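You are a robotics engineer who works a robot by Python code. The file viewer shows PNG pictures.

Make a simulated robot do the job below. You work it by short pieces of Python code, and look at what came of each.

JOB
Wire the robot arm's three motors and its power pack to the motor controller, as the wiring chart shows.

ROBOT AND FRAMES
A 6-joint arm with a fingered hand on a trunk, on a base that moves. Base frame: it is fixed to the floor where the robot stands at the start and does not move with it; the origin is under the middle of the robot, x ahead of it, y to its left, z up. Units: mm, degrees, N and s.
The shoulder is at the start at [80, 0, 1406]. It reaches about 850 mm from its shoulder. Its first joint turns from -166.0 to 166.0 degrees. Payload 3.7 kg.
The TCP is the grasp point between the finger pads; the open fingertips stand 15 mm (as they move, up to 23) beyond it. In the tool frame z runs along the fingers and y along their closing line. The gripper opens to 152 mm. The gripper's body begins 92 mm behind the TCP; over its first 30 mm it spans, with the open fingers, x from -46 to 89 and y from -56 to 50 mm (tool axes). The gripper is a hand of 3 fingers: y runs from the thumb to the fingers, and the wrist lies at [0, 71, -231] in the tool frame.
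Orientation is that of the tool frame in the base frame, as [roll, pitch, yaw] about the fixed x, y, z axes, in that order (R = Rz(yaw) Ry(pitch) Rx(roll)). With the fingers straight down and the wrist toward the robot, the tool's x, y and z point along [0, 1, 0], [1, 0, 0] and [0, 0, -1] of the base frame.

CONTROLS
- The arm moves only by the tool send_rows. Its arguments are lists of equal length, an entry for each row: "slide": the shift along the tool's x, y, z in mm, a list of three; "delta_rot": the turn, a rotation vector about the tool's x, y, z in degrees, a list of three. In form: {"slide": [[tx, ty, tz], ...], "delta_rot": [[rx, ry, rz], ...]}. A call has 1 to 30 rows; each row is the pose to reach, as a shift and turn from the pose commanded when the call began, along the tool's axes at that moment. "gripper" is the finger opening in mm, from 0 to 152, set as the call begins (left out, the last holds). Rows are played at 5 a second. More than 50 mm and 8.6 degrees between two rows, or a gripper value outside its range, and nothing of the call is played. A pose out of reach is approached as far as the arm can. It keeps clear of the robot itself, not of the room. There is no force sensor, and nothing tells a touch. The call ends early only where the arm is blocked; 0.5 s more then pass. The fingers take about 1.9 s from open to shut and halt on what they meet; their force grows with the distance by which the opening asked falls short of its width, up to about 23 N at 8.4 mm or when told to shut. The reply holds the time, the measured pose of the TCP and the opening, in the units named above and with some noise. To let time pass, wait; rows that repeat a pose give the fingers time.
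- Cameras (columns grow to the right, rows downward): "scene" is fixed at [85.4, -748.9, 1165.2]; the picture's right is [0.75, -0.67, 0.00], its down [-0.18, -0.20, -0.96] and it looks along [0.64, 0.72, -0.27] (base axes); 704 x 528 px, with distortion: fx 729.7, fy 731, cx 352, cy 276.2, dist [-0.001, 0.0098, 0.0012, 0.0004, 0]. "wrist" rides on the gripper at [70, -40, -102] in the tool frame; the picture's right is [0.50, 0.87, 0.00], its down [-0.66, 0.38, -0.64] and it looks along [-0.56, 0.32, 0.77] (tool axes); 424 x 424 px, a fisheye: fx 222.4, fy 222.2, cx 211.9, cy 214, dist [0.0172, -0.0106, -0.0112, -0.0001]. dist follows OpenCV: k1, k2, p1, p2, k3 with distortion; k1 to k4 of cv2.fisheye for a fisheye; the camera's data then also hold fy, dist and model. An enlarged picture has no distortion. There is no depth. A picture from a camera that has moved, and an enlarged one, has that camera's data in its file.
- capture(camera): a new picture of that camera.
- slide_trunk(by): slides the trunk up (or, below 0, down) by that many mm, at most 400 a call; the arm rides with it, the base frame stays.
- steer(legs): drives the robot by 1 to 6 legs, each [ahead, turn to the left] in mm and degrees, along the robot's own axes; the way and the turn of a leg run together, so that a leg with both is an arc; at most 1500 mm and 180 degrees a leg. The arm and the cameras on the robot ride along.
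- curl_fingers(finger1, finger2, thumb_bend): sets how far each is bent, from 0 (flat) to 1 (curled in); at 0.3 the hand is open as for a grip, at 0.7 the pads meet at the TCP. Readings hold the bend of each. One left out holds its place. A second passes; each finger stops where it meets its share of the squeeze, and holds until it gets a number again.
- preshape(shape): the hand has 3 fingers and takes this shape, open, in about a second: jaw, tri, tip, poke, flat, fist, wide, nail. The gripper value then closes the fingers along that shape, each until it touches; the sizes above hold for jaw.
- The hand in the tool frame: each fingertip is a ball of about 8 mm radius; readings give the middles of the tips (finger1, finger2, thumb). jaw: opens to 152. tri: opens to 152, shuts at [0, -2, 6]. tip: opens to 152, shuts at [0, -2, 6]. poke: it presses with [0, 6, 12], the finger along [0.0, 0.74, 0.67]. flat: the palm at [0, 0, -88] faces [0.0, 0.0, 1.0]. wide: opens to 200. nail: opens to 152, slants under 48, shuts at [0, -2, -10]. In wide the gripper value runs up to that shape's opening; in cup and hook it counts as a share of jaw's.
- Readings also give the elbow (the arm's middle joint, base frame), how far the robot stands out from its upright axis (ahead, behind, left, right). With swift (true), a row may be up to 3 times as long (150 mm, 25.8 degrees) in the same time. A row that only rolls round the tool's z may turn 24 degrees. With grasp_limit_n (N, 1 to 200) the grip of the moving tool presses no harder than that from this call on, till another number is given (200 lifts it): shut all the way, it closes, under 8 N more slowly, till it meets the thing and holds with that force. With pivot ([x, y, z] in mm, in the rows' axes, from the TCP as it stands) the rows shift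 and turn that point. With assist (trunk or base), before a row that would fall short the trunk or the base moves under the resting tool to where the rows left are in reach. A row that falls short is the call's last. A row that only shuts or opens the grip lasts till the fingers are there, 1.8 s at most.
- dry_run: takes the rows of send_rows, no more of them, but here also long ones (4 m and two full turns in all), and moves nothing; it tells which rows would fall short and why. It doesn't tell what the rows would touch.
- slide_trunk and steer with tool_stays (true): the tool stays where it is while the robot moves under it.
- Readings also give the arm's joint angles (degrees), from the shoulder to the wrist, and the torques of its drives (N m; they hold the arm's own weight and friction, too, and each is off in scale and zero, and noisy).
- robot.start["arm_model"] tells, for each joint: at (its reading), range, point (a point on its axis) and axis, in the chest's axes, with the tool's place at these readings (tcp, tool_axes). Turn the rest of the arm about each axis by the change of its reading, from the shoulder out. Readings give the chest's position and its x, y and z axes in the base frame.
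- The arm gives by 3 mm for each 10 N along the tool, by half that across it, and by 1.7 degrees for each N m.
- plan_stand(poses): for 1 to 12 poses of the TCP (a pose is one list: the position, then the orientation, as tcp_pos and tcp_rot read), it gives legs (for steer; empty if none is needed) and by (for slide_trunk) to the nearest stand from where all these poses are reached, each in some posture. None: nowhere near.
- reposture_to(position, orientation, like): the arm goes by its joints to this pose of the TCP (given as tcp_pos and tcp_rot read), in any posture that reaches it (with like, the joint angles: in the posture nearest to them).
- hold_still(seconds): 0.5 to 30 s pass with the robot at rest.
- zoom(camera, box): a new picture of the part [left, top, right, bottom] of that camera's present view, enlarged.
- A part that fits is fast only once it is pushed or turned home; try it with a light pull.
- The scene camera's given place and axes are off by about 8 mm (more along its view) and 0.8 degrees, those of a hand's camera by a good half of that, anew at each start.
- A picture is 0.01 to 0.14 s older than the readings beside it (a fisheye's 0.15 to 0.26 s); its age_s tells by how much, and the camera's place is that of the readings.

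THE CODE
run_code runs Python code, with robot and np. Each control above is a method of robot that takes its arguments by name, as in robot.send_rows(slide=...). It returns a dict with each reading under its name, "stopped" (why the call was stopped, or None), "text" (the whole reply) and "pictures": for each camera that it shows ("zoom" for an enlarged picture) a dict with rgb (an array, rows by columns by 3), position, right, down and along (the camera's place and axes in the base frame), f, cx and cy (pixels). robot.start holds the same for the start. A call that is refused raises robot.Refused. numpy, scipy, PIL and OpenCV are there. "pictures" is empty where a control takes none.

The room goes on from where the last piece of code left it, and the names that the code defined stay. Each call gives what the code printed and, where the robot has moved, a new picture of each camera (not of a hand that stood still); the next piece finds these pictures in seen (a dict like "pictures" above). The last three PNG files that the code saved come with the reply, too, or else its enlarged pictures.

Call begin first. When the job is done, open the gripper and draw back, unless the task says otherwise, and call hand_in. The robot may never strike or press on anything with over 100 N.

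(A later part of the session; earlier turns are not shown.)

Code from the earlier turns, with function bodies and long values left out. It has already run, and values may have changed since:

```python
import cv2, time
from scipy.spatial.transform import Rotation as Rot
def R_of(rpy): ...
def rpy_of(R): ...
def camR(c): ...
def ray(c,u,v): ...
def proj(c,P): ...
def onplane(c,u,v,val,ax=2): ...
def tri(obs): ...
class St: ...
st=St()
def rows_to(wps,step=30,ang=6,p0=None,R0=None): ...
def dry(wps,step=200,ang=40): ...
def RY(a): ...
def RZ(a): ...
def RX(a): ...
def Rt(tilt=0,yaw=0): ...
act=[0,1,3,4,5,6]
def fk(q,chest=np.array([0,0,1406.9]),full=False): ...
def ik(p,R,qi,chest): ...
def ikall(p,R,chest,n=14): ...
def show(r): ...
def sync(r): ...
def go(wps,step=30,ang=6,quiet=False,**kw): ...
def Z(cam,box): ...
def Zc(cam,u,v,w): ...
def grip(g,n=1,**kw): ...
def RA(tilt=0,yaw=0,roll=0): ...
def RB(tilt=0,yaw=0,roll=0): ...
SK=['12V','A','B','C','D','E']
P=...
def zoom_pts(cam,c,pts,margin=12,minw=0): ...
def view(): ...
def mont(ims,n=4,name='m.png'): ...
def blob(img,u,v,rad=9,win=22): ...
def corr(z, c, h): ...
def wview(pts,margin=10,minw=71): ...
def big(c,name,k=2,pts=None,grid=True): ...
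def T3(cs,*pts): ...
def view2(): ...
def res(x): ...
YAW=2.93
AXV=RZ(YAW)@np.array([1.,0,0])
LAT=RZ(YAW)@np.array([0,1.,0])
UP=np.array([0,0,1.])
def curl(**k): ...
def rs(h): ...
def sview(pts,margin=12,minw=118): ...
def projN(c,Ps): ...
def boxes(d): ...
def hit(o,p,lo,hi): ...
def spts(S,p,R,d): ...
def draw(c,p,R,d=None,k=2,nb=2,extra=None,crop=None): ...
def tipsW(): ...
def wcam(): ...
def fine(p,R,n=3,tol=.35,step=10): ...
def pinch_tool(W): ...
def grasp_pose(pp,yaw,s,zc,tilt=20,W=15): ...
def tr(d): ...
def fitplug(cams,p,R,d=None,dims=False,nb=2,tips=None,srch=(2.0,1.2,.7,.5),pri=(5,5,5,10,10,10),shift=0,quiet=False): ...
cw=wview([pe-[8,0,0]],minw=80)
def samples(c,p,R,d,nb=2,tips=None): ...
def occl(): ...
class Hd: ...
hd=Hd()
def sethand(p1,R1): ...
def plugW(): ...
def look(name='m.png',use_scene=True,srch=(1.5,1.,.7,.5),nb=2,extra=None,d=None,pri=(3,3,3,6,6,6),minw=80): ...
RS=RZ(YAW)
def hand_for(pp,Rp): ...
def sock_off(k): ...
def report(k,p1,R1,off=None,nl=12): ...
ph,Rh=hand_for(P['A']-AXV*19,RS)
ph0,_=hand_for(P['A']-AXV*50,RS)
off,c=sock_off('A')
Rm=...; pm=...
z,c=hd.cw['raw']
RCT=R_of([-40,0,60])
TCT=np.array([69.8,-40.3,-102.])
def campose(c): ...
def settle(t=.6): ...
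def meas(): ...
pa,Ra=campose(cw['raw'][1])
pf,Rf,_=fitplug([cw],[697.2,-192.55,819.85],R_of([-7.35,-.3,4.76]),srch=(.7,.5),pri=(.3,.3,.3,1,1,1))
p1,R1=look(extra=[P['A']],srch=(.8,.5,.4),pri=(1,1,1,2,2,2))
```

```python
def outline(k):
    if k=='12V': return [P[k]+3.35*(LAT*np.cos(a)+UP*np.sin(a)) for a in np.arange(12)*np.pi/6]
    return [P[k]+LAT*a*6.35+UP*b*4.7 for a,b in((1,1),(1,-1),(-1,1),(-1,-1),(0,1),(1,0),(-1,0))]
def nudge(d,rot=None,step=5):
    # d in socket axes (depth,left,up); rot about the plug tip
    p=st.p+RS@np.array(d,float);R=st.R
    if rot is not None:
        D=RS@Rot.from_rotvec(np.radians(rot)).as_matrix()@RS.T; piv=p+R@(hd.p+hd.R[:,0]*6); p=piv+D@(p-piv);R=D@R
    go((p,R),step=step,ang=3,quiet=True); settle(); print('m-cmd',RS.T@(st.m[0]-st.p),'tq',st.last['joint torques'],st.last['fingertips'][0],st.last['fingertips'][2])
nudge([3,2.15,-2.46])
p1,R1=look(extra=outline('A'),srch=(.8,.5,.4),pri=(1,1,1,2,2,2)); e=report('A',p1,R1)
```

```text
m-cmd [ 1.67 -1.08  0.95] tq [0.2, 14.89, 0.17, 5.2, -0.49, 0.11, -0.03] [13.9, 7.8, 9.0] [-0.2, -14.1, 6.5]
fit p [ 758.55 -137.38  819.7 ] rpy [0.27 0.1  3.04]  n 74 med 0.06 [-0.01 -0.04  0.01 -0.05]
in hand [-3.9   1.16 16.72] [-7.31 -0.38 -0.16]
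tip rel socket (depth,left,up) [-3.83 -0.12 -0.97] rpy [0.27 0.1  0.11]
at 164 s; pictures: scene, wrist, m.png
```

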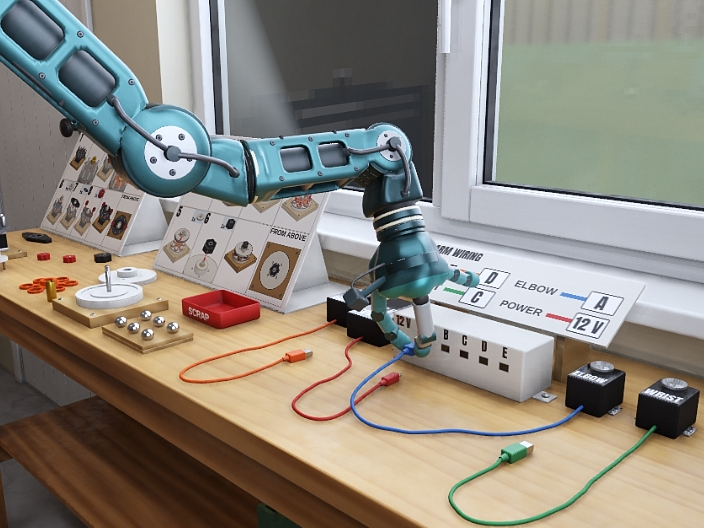

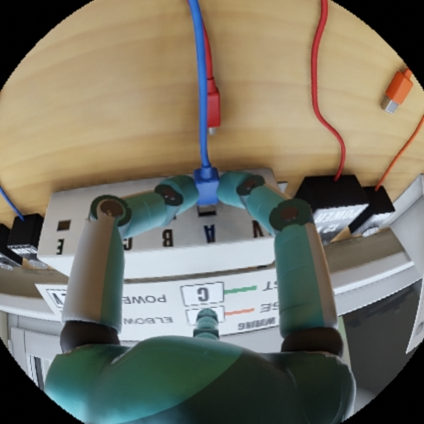

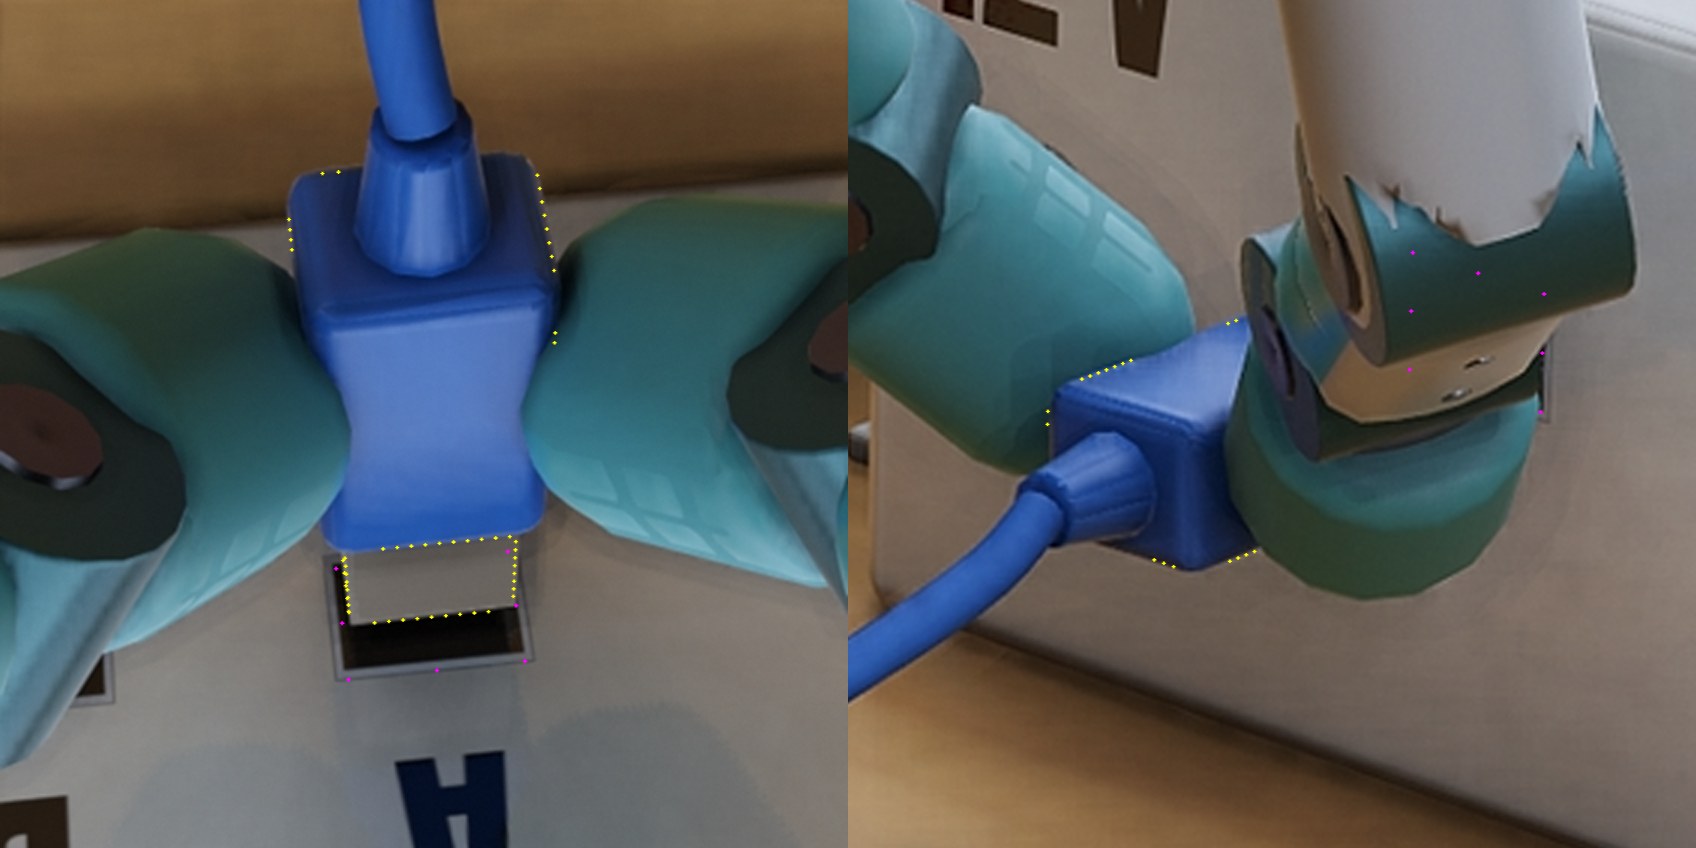

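```python
nudge([7,0,0.3],step=2)
p1,R1=look(extra=outline('A'),srch=(.8,.5,.4),pri=(1,1,1,2,2,2)); e=report('A',p1,R1)
```

```text
m-cmd [ 0.9  -0.87  0.99] tq [0.16, 16.26, 0.13, 5.9, -0.32, 0.65, 0.22] [13.9, 7.8, 9.0] [-0.2, -14.1, 6.5]
fit p [ 764.09 -136.77  820.09] rpy [0.57 2.08 3.33]  n 78 med 0.07 [-0.   -0.07  0.02 -0.06]
in hand [-3.31  0.94 16.47] [-7.09  1.63 -0.16]
tip rel socket (depth,left,up) [ 1.73  0.27 -0.99] rpy [0.57 2.08 0.4 ]
at 166 s; pictures: scene, wrist, m.png
```

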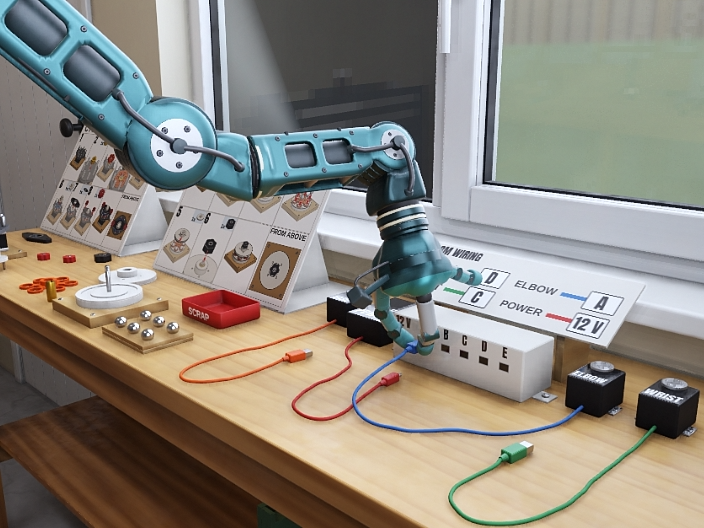

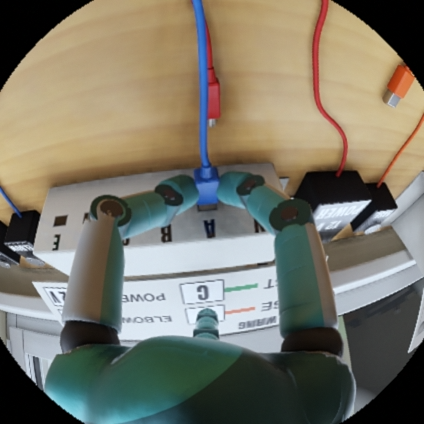

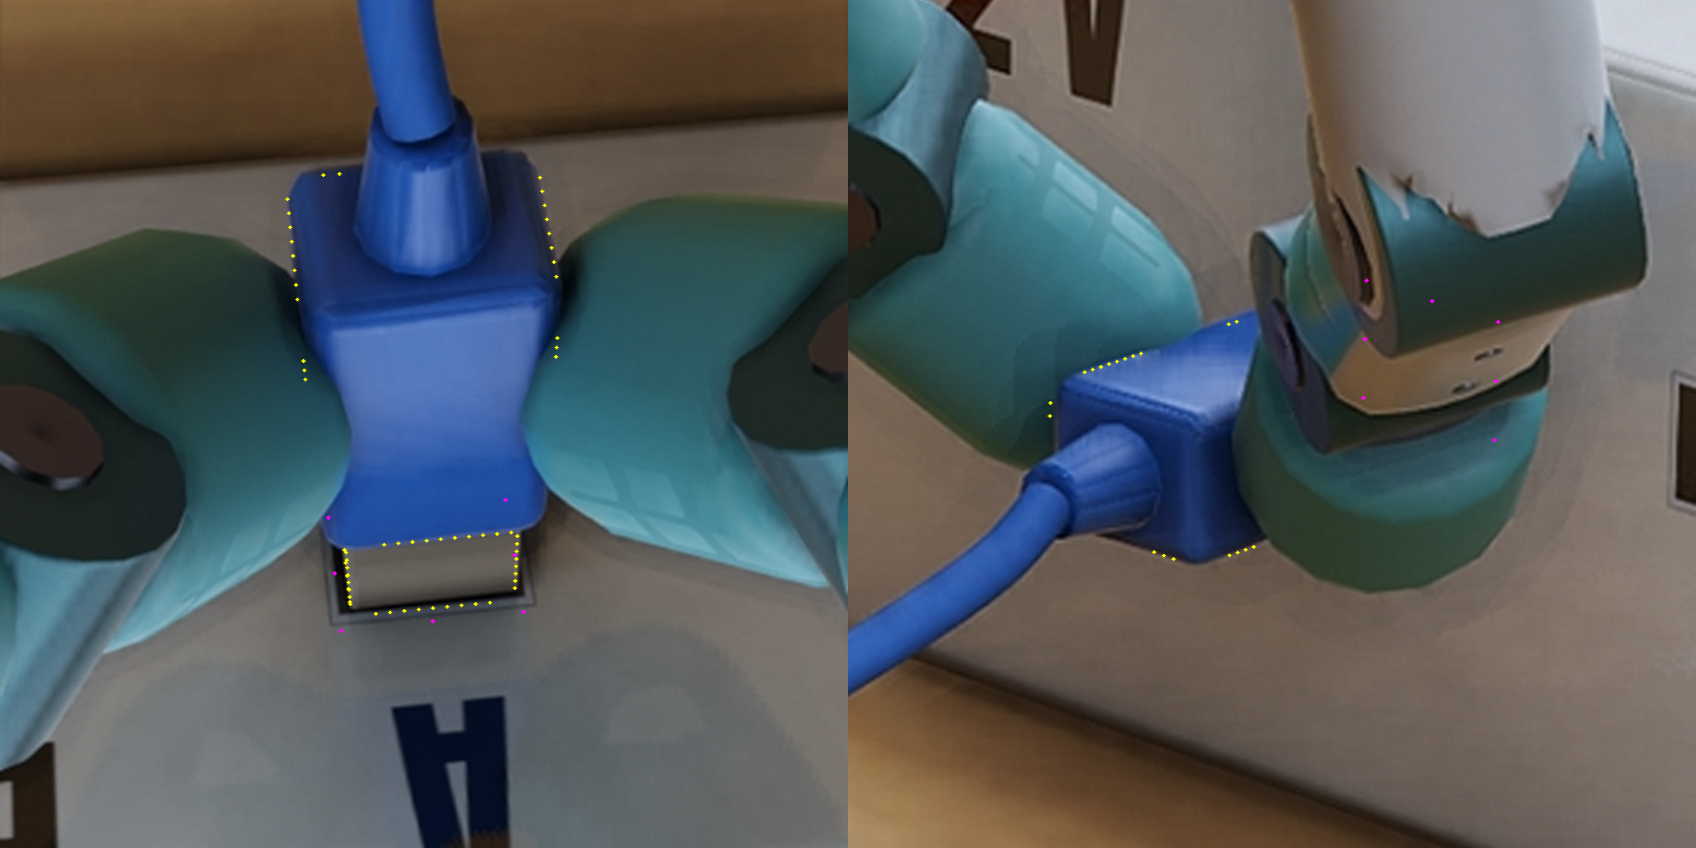

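```python
def jac():
    q=np.array(st.last['joint angles']);J=[]
    for i in act:
        dq=q.copy();dq[i]+=.1;J.append((fk(dq)[0]-fk(q)[0])/np.radians(.1)/1000)
    return np.array(J)
def force(t0):
    dt=(np.array(st.last['joint torques'])-t0)[act]; return RS.T@np.linalg.lstsq(jac(),dt,rcond=None)[0]
t0=np.array([0.2,14.95,0.17,5.2,-0.49,0.11,-0.03])
print(force(t0))
for i in range(2):
    nudge([3,0,0],step=1.5); print('F',force(t0))
    p1,R1=look(extra=outline('A'),srch=(.8,.5,.4),pri=(1,1,1,2,2,2),name=f'm{i}.png'); e=report('A',p1,R1)
```

```text
[ 2.45 -0.58  0.07]
m-cmd [ 0.94 -1.32  1.01] tq [-0.28, 16.17, 0.34, 6.14, -0.28, 0.69, 0.21] [13.9, 7.8, 9.0] [-0.2, -14.1, 6.5]
F [2.62 0.1  0.15]
fit p [ 766.19 -137.15  820.49] rpy [0.6  3.23 3.36]  n 67 med 0.06 [-0.02 -0.07  0.01 -0.08]
in hand [-2.62  0.6  15.8 ] [-6.96  2.74 -0.29]
tip rel socket (depth,left,up) [ 3.8  -0.21 -0.84] rpy [0.6  3.23 0.43]
m-cmd [-0.65 -1.88  2.37] tq [-0.58, 17.39, 0.3, 6.7, -0.16, 1.18, 0.4] [13.9, 7.8, 9.0] [-0.2, -14.1, 6.5]
F [ 4.91 -0.04  0.22]
fit p [ 768.   -137.65  821.54] rpy [0.1 0.9 3.3]  n 64 med 0.07 [ 0.    0.06 -0.02  0.06]
in hand [-2.89  0.72 16.21] [-7.25  0.28  0.  ]
tip rel socket (depth,left,up) [ 5.6  -0.81  0.7 ] rpy [0.1  0.9  0.37]
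at 169 s; pictures: scene, wrist, m0.png, m1.png
```

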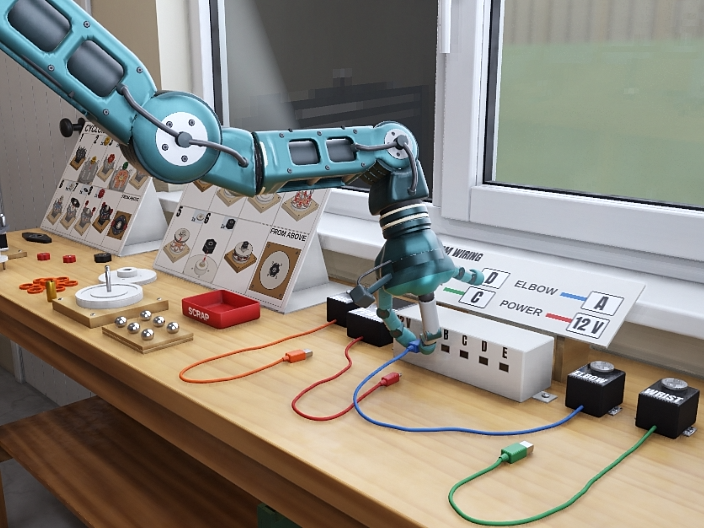

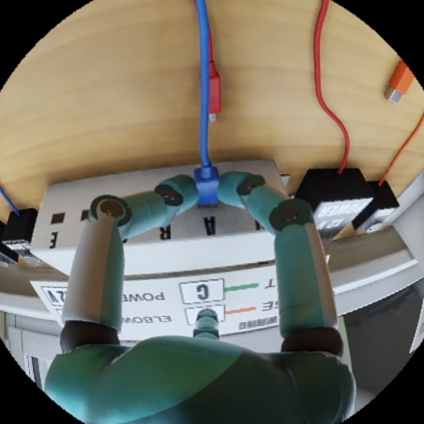

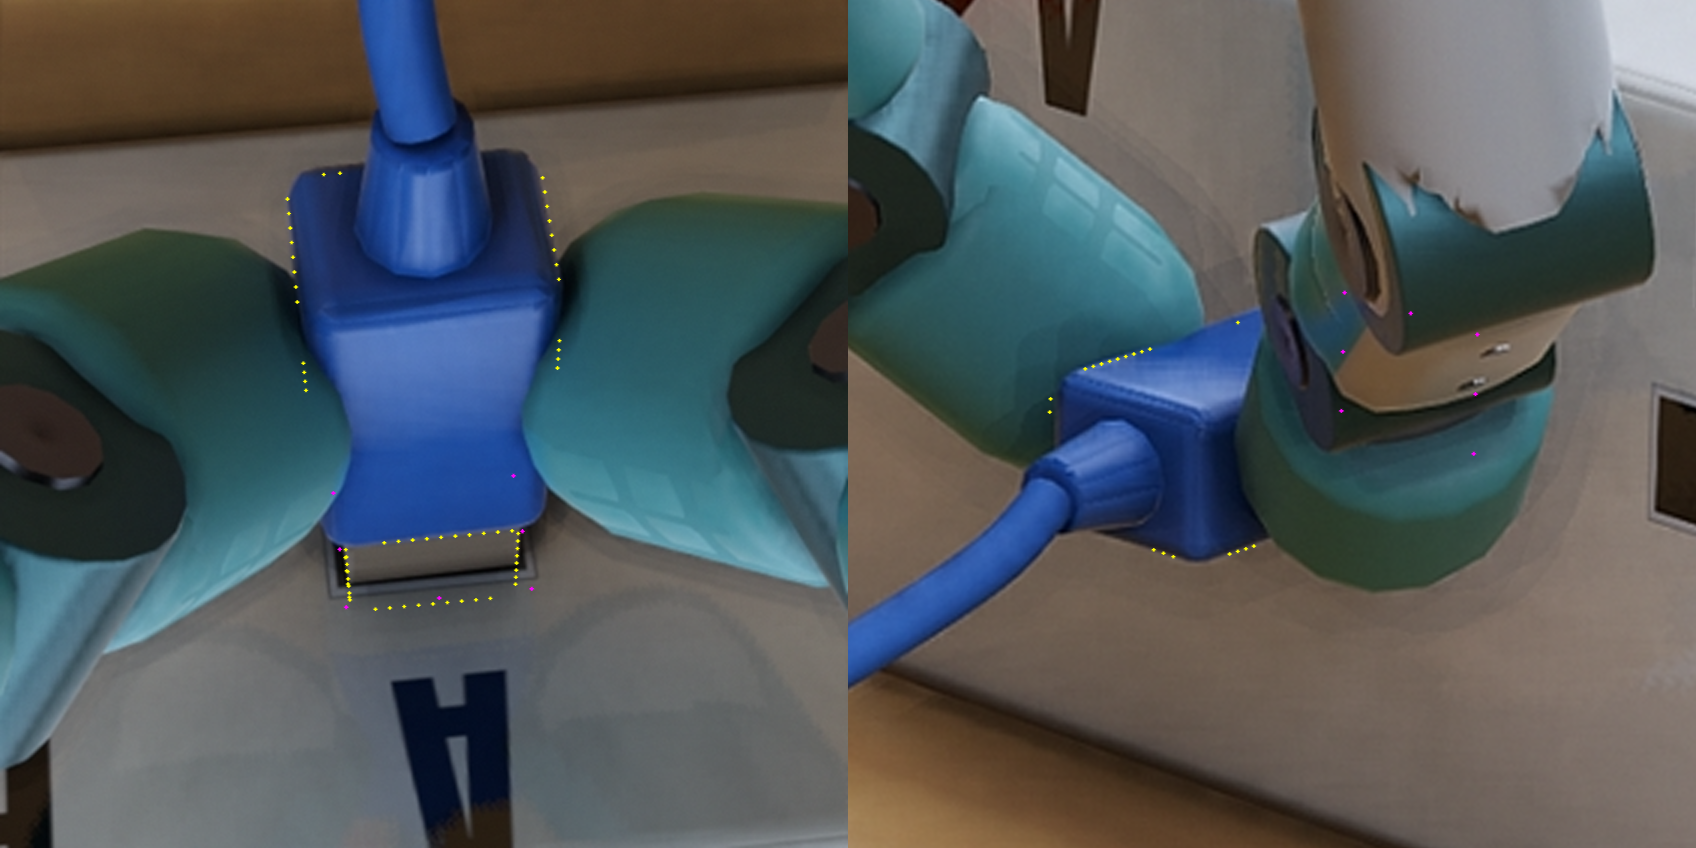

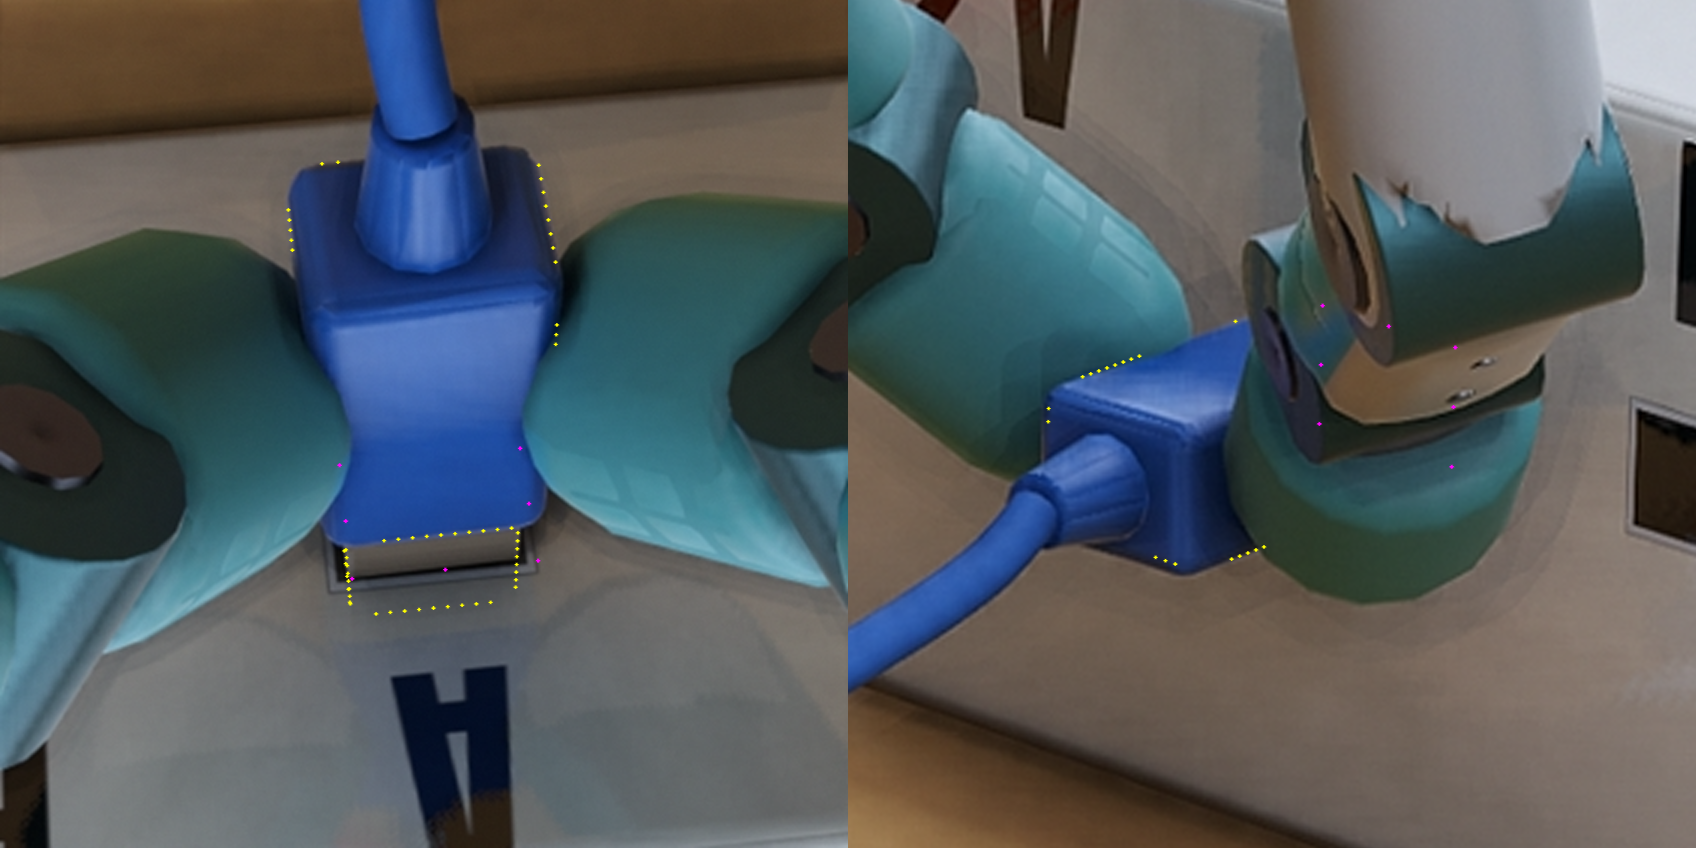

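```python
ims=[]
for i in range(4):
    nudge([3,0.2,-0.3],step=1.5); F=force(t0); print('F',F)
    p1,R1=look(extra=outline('A'),srch=(.8,.5,.4),pri=(1,1,1,2,2,2)); e=report('A',p1,R1); ims.append(hd.cw['rgb'])
    if F[0]>13: break
mont(ims,4,'a.png')
```

```text
m-cmd [-2.67 -1.88  1.65] tq [-1.32, 17.67, 0.35, 6.64, 0.07, 1.61, 0.56] [13.9, 7.8, 9.0] [-0.2, -14.1, 6.5]
F [ 7.42  0.49 -1.52]
fit p [ 768.83 -137.25  820.6 ] rpy [0.42 0.98 3.65]  n 74 med 0.1 [-0.   -0.   -0.01 -0.  ]
in hand [-2.76  0.79 16.09] [-7.09  0.31  0.26]
tip rel socket (depth,left,up) [ 6.44 -0.39 -0.25] rpy [0.42 0.98 0.72]
m-cmd [-0.26 -1.21  1.38] tq [-1.0, 17.59, 0.42, 6.26, 0.03, 1.26, 0.38] [12.7, 7.9, 8.9] [0.0, -14.3, 5.0]
F [ 5.5   0.57 -0.25]
fit p [ 773.16 -136.28  820.45] rpy [0.29 1.59 2.05]  n 46 med 0.06 [-0.02 -0.01 -0.02 -0.02]
in hand [-2.03  0.31 15.35] [-7.21  0.84 -1.34]
tip rel socket (depth,left,up) [10.82  0.03 -0.53] rpy [ 0.29  1.59 -0.88]
m-cmd [-0.75 -2.48  1.1 ] tq [-1.61, 17.83, 0.5, 6.79, 0.19, 1.54, 0.47] [12.7, 7.9, 8.9] [0.0, -14.3, 5.0]
F [ 6.93  1.2  -0.64]
fit p [ 774.09 -137.27  820.22] rpy [0.23 3.6  1.66]  n 46 med 0.06 [-0.03 -0.06 -0.02 -0.06]
in hand [-0.76 -0.29 14.48] [-7.14  2.65 -1.91]
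tip rel socket (depth,left,up) [11.67 -1.09 -1.18] rpy [ 0.23  3.6  -1.27]
m-cmd [-1.19 -1.89  1.99] tq [-1.09, 18.72, 0.46, 6.79, 0.06, 1.66, 0.55] [12.7, 7.9, 8.9] [0.0, -14.3, 5.0]
F [7.1  0.25 0.18]
fit p [ 777.17 -136.27  820.81] rpy [0.18 1.09 1.27]  n 38 med 0.05 [0.02 0.04 0.01 0.04]
in hand [-1.26 -0.01 14.67] [-7.37 -0.03 -2.07]
tip rel socket (depth,left,up) [14.81 -0.33 -0.06] rpy [ 0.18  1.09 -1.66]
at 175 s; pictures: scene, wrist, m.png, a.png
```

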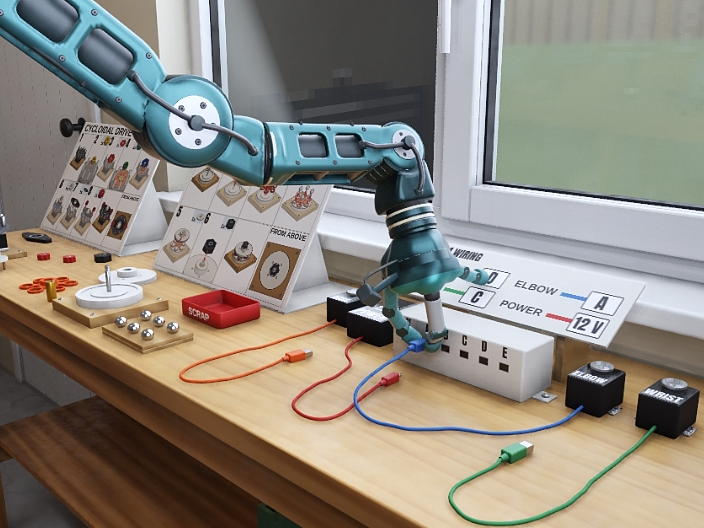

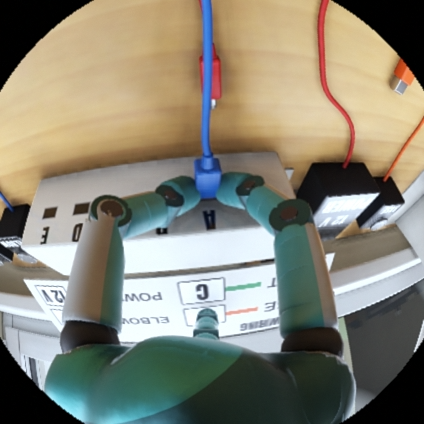

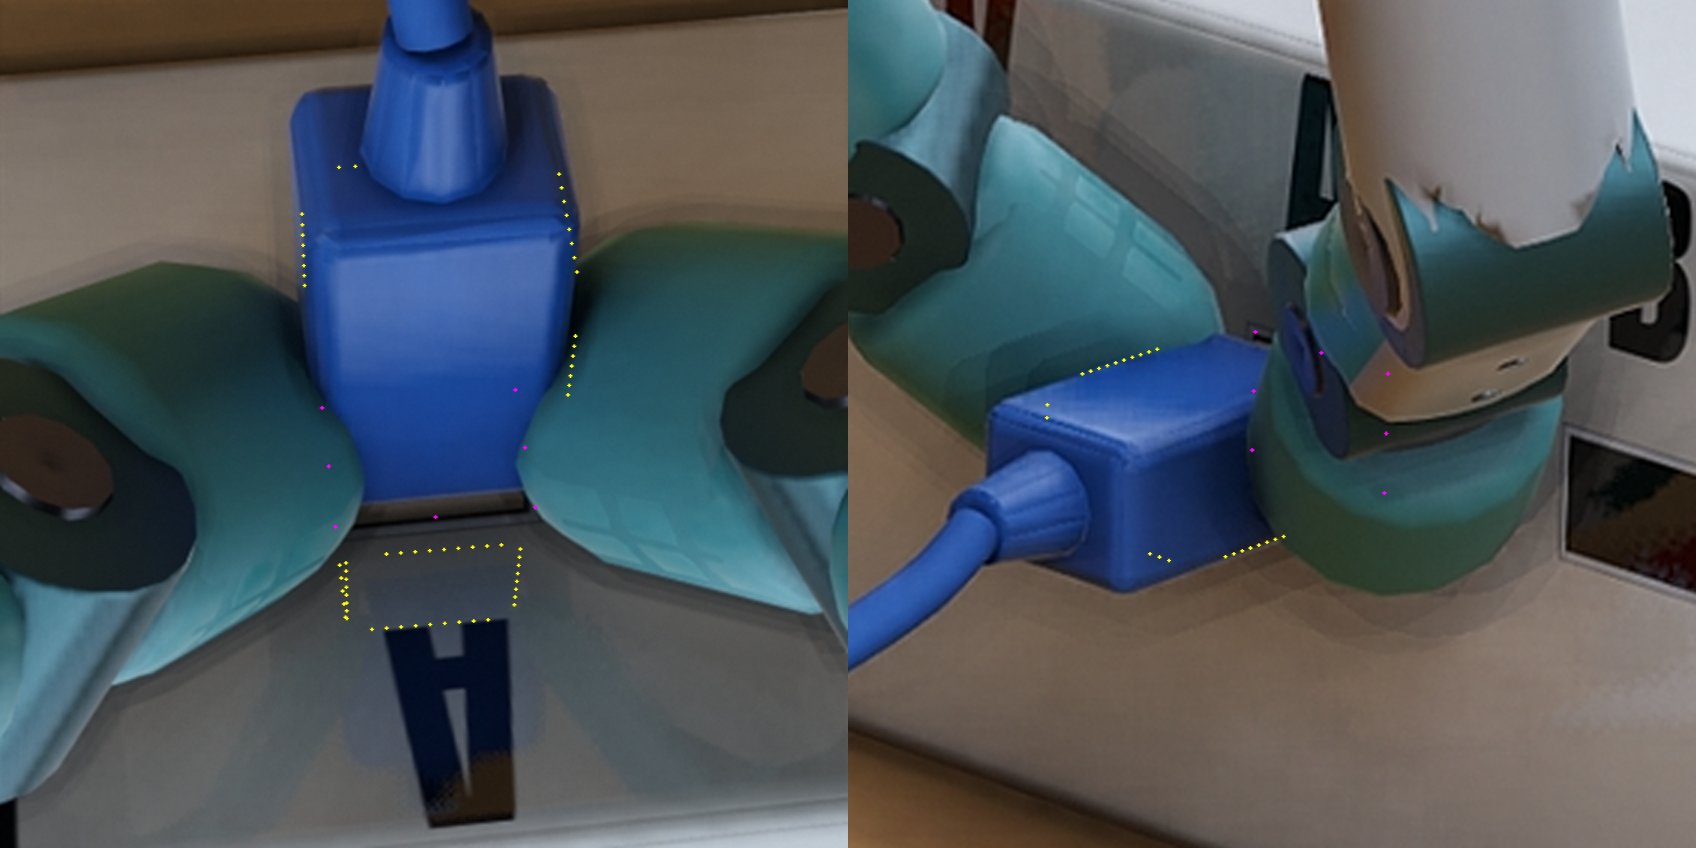

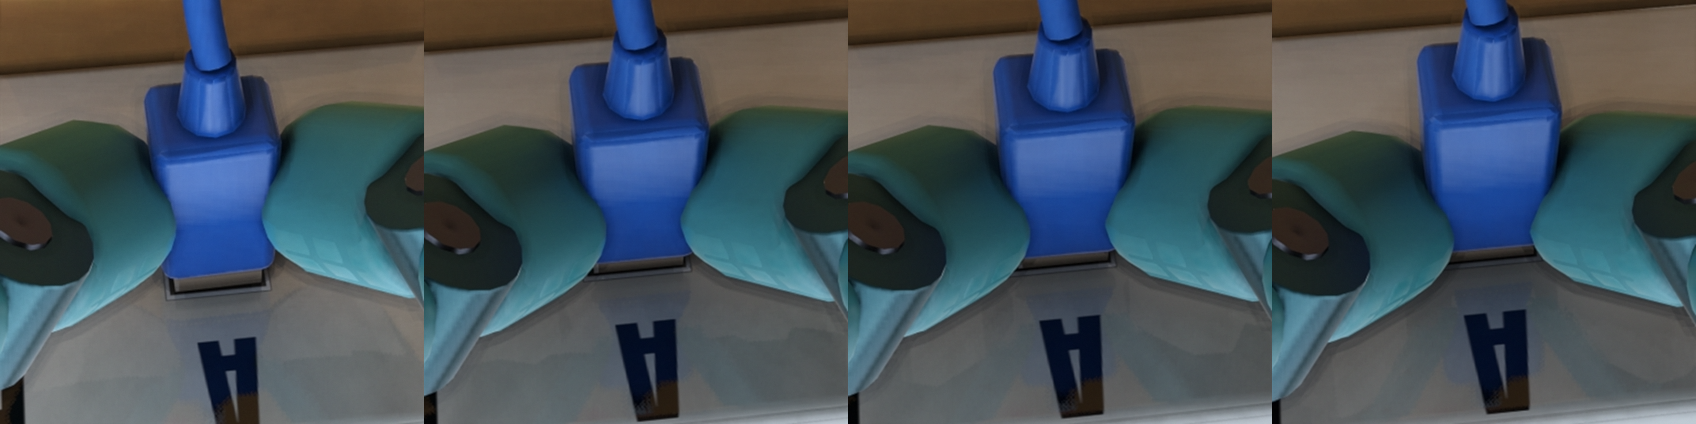

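```python
nudge([-3,0,0],step=1.5); print(force(t0))
curl(finger1=.615,thumb_bend=.615)
nudge([-30,0,0],step=6); print(force(t0))
def lookfix(k,depth=7,nb=1,d=None,name='m.png',nl=12):
    pe=P[k]-AXV*(nl-depth); cw=wview([pe-8*AXV],minw=80); cs_=sview([pe]); oc=occl()
    best=None
    p1,R1,_=fitplug([cw,cs_],pe,RS,srch=(3,2,1.2,.7,.5),tips=oc,nb=nb,d=d,pri=(5,.3,.3,1,1,1),shift=.7)
    print('shoulder gap',-(RS.T@(p1-P[k]))[0],RS.T@(p1-P[k]))
    ims=[draw(cw,p1,R1,d,2,nb,outline(k)),draw(cs_,p1,R1,d,3,nb,outline(k),crop=848)]
    mont(ims,2,name); hd.cw,hd.cs=cw,cs_; return p1,R1
p1,R1=lookfix('A',7)
```

```text
m-cmd [ 0.26 -2.72  1.23] tq [-1.56, 17.1, 0.16, 6.04, -0.02, 0.78, 0.21] [12.7, 7.9, 8.9] [0.0, -14.3, 5.0]
[3.2  2.12 1.28]
{'finger1': 0.615, 'thumb_bend': 0.615} [0.61, 0.0, 0.61] [[21.6, 13.0, 5.8], [-102.0, 60.3, -15.8], [-0.2, -26.9, 6.6]] 28.9
m-cmd [ 1.84 -1.34  0.8 ] tq [0.39, 14.91, 0.44, 4.99, -0.45, 0.11, 0.04] [21.6, 13.0, 5.8] [-0.2, -26.9, 6.6]
[ 0.3  -0.39 -0.59]
fit p [ 768.57 -136.57  820.7 ] rpy [0.77 0.72 2.08]  n 91 med 0.05 [-0.1   0.45 -0.91 -0.08]
shoulder gap 5.776000365501175 [-5.78  0.16  0.05]
at 179 s; pictures: scene, wrist, m.png
```

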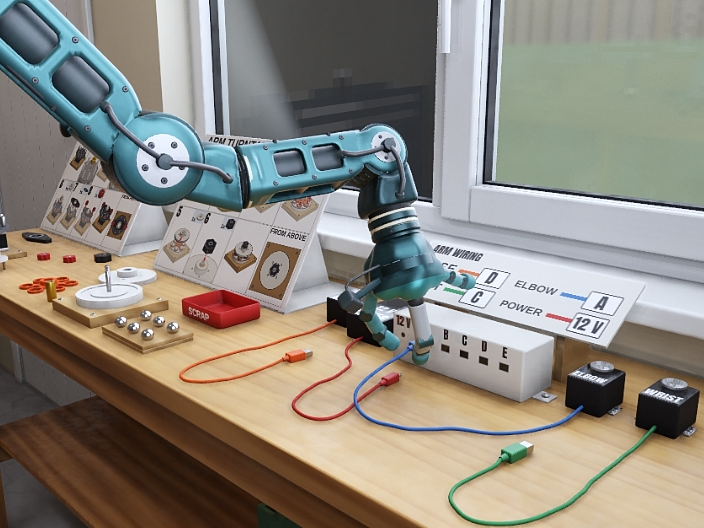

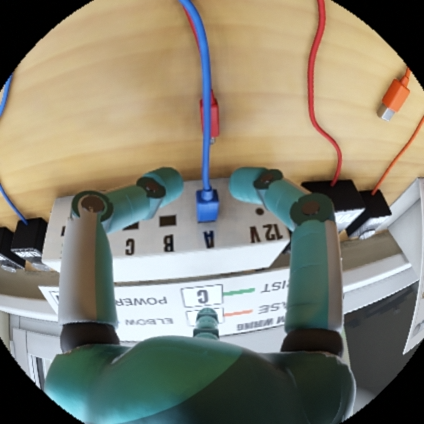

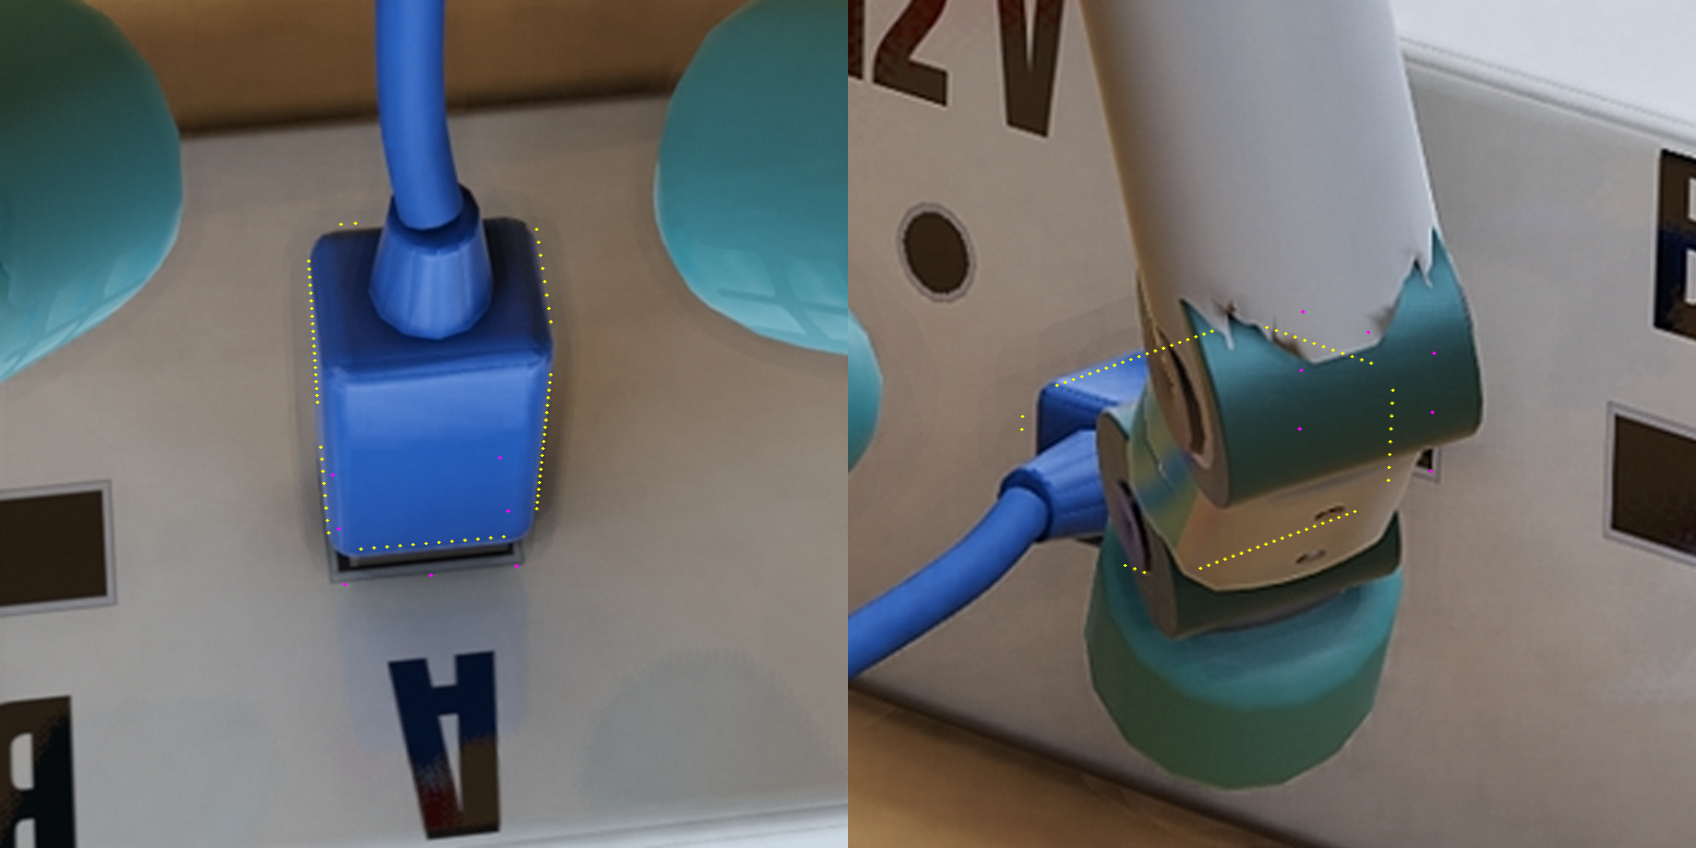

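```python
OFF=np.array([1.5,-1.2,0.9])  # typical reached minus commanded
def behind(k,back,tilt=22,r=13.,up=0.,left=0.):
    R=RB(tilt,YAW); mid=np.array([.433*r,-.25*r,6.]); return P[k]-AXV*back+UP*up+LAT*left-R@mid-OFF,R
def tipsS(k): return (tipsW()[[0,2]]-P[k])@RS
go(behind('A',47),step=8,ang=3); curl(finger1=.668,thumb_bend=.668); settle(); print(tipsS('A'))
t0=np.array(st.last['joint torques'])
def shot(k,name='m.png'):
    pe=P[k]-AXV*15; cw=wview([pe],minw=90); cs_=sview([pe])
    a=big(cw,None,2); u=(projN(cs_,[pe])[0]*2).astype(int); b=np.pad(big(cs_,None,2),((424,424),(424,424),(0,0)))[u[1]:u[1]+848,u[0]:u[0]+848]
    if name: mont([a,b],2,name)
    return cw,cs_
shot('A')
```

```text
t 180.2 tcp [730.5, -138.5, 827.8] [168.4, 18.7, 151.2] gap 28.9 q [10.0, 29.3, 0.0, 67.2, -32.9, -88.9, -68.0] stopped None
  err [ 0.82 -1.06  0.05] [0.26 0.12 0.24]
{'finger1': 0.668, 'thumb_bend': 0.668} [0.66, 0.0, 0.66] [[14.1, 7.9, 5.7], [-102.0, 60.3, -15.8], [-0.3, -16.8, 5.9]] 12.2
[[-48.68  14.18   1.07]
 [-48.39 -14.41   0.85]]
at 182 s; pictures: scene, wrist, m.png
```

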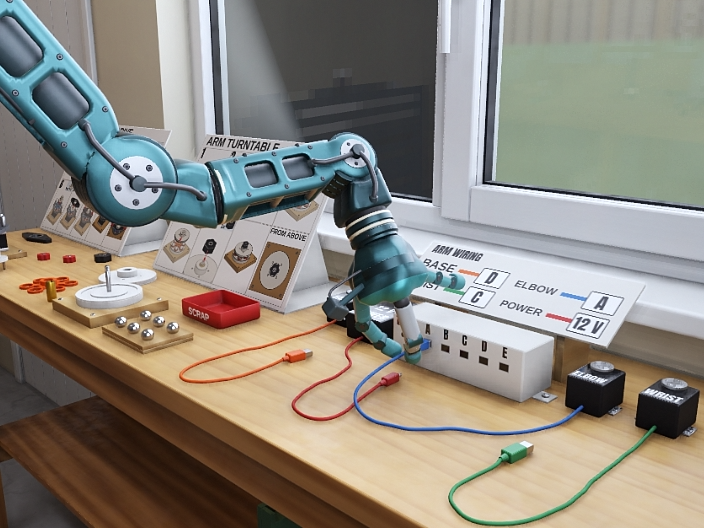

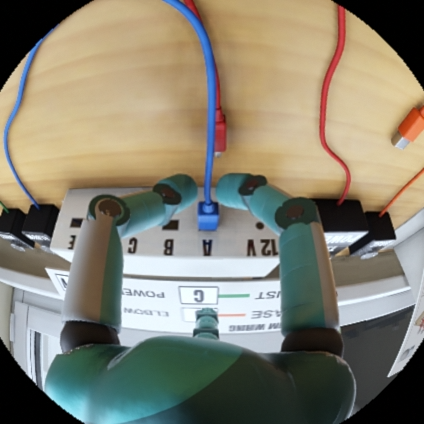

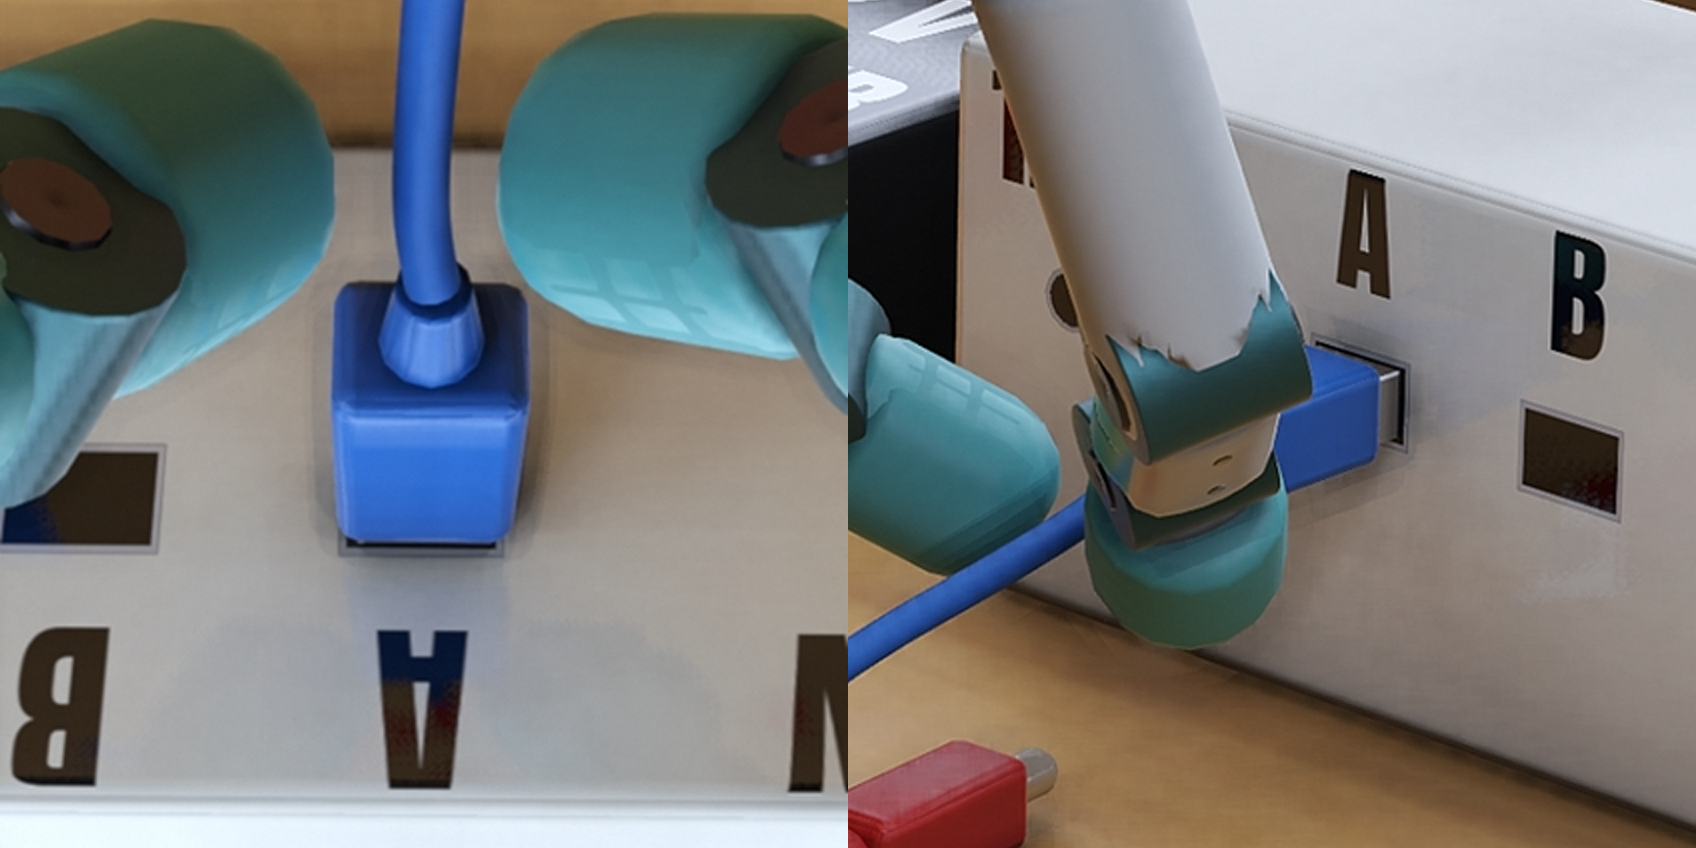

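```python
curl(finger1=.683,thumb_bend=.683); nudge([0,0,-1.2]); print(tipsS('A')); t0=np.array(st.last['joint torques'])
ims=[]
for i,dx in enumerate([6,3,3,3,3,3]):
    nudge([dx,0,0],step=1.5); F=force(t0); print('F',F,tipsS('A').ravel())
    cw,cs_=shot('A',None); u=projN(cs_,[P['A']-AXV*12])[0].astype(int)
    ims.append(np.vstack([cw['rgb'],cv2.resize(cs_['rgb'][u[1]-106:u[1]+106,u[0]-106:u[0]+106],(424,424))]))
    if F[0]>14: break
mont(ims,4,'a.png')
```

```text
{'finger1': 0.683, 'thumb_bend': 0.683} [0.68, 0.0, 0.68] [[11.3, 6.3, 5.8], [-102.0, 60.3, -15.8], [-0.2, -11.9, 6.5]] 6.3
m-cmd [ 2.22 -0.31  0.53] tq [0.35, 13.71, 0.06, 5.41, -0.55, 0.18, 0.01] [11.3, 6.3, 5.8] [-0.2, -11.9, 6.5]
[[-46.48  12.1   -1.36]
 [-45.34  -9.4   -1.82]]
m-cmd [ 1.26 -0.    1.4 ] tq [0.31, 13.73, 0.08, 5.51, -0.59, 0.2, 0.03] [11.3, 6.3, 5.8] [-0.2, -11.9, 6.5]
F [-0.08  0.07  0.2 ] [-41.45  12.4   -0.5  -40.3   -9.11  -0.93]
m-cmd [ 1.88 -0.87  1.16] tq [0.15, 14.19, 0.48, 5.48, -0.57, 0.26, 0.04] [11.0, 6.2, 6.5] [-0.2, -11.9, 6.5]
F [0.54 0.15 0.27] [-37.33  11.3   -1.33 -36.67  -9.97  -1.18]
m-cmd [-0.55 -1.51  0.77] tq [-0.52, 15.73, 0.18, 6.28, -0.28, 0.91, 0.28] [11.4, 5.2, 6.4] [-0.1, -12.2, 5.9]
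F [3.49 0.55 0.5 ] [-37.6    9.99  -1.94 -36.6  -10.83  -1.07]
m-cmd [-1.28 -0.26  1.5 ] tq [-0.7, 17.19, 0.39, 7.02, -0.31, 1.57, 0.63] [10.5, 7.4, 7.2] [-0.7, -12.7, 5.7]
F [ 6.54 -0.13  0.28] [-33.33  12.71  -1.22 -34.14 -10.31  -0.06]
m-cmd [-2.32 -1.97 -0.35] tq [-0.37, 18.53, 0.63, 7.9, -0.26, 2.14, 0.87] [11.4, 6.9, 6.8] [0.0, -13.4, 6.3]
F [ 8.85 -1.31  0.5 ] [-32.55  10.98  -3.09 -32.88 -12.3   -2.78]
m-cmd [-3.66 -0.97  0.8 ] tq [-1.21, 18.94, 0.22, 7.72, -0.22, 2.27, 0.9] [13.6, 8.2, 7.3] [-0.6, -12.9, 6.7]
F [ 9.94 -0.27  0.15] [-31.9   14.24  -2.81 -30.35 -11.13  -1.77]
at 193 s; pictures: scene, wrist, a.png
```

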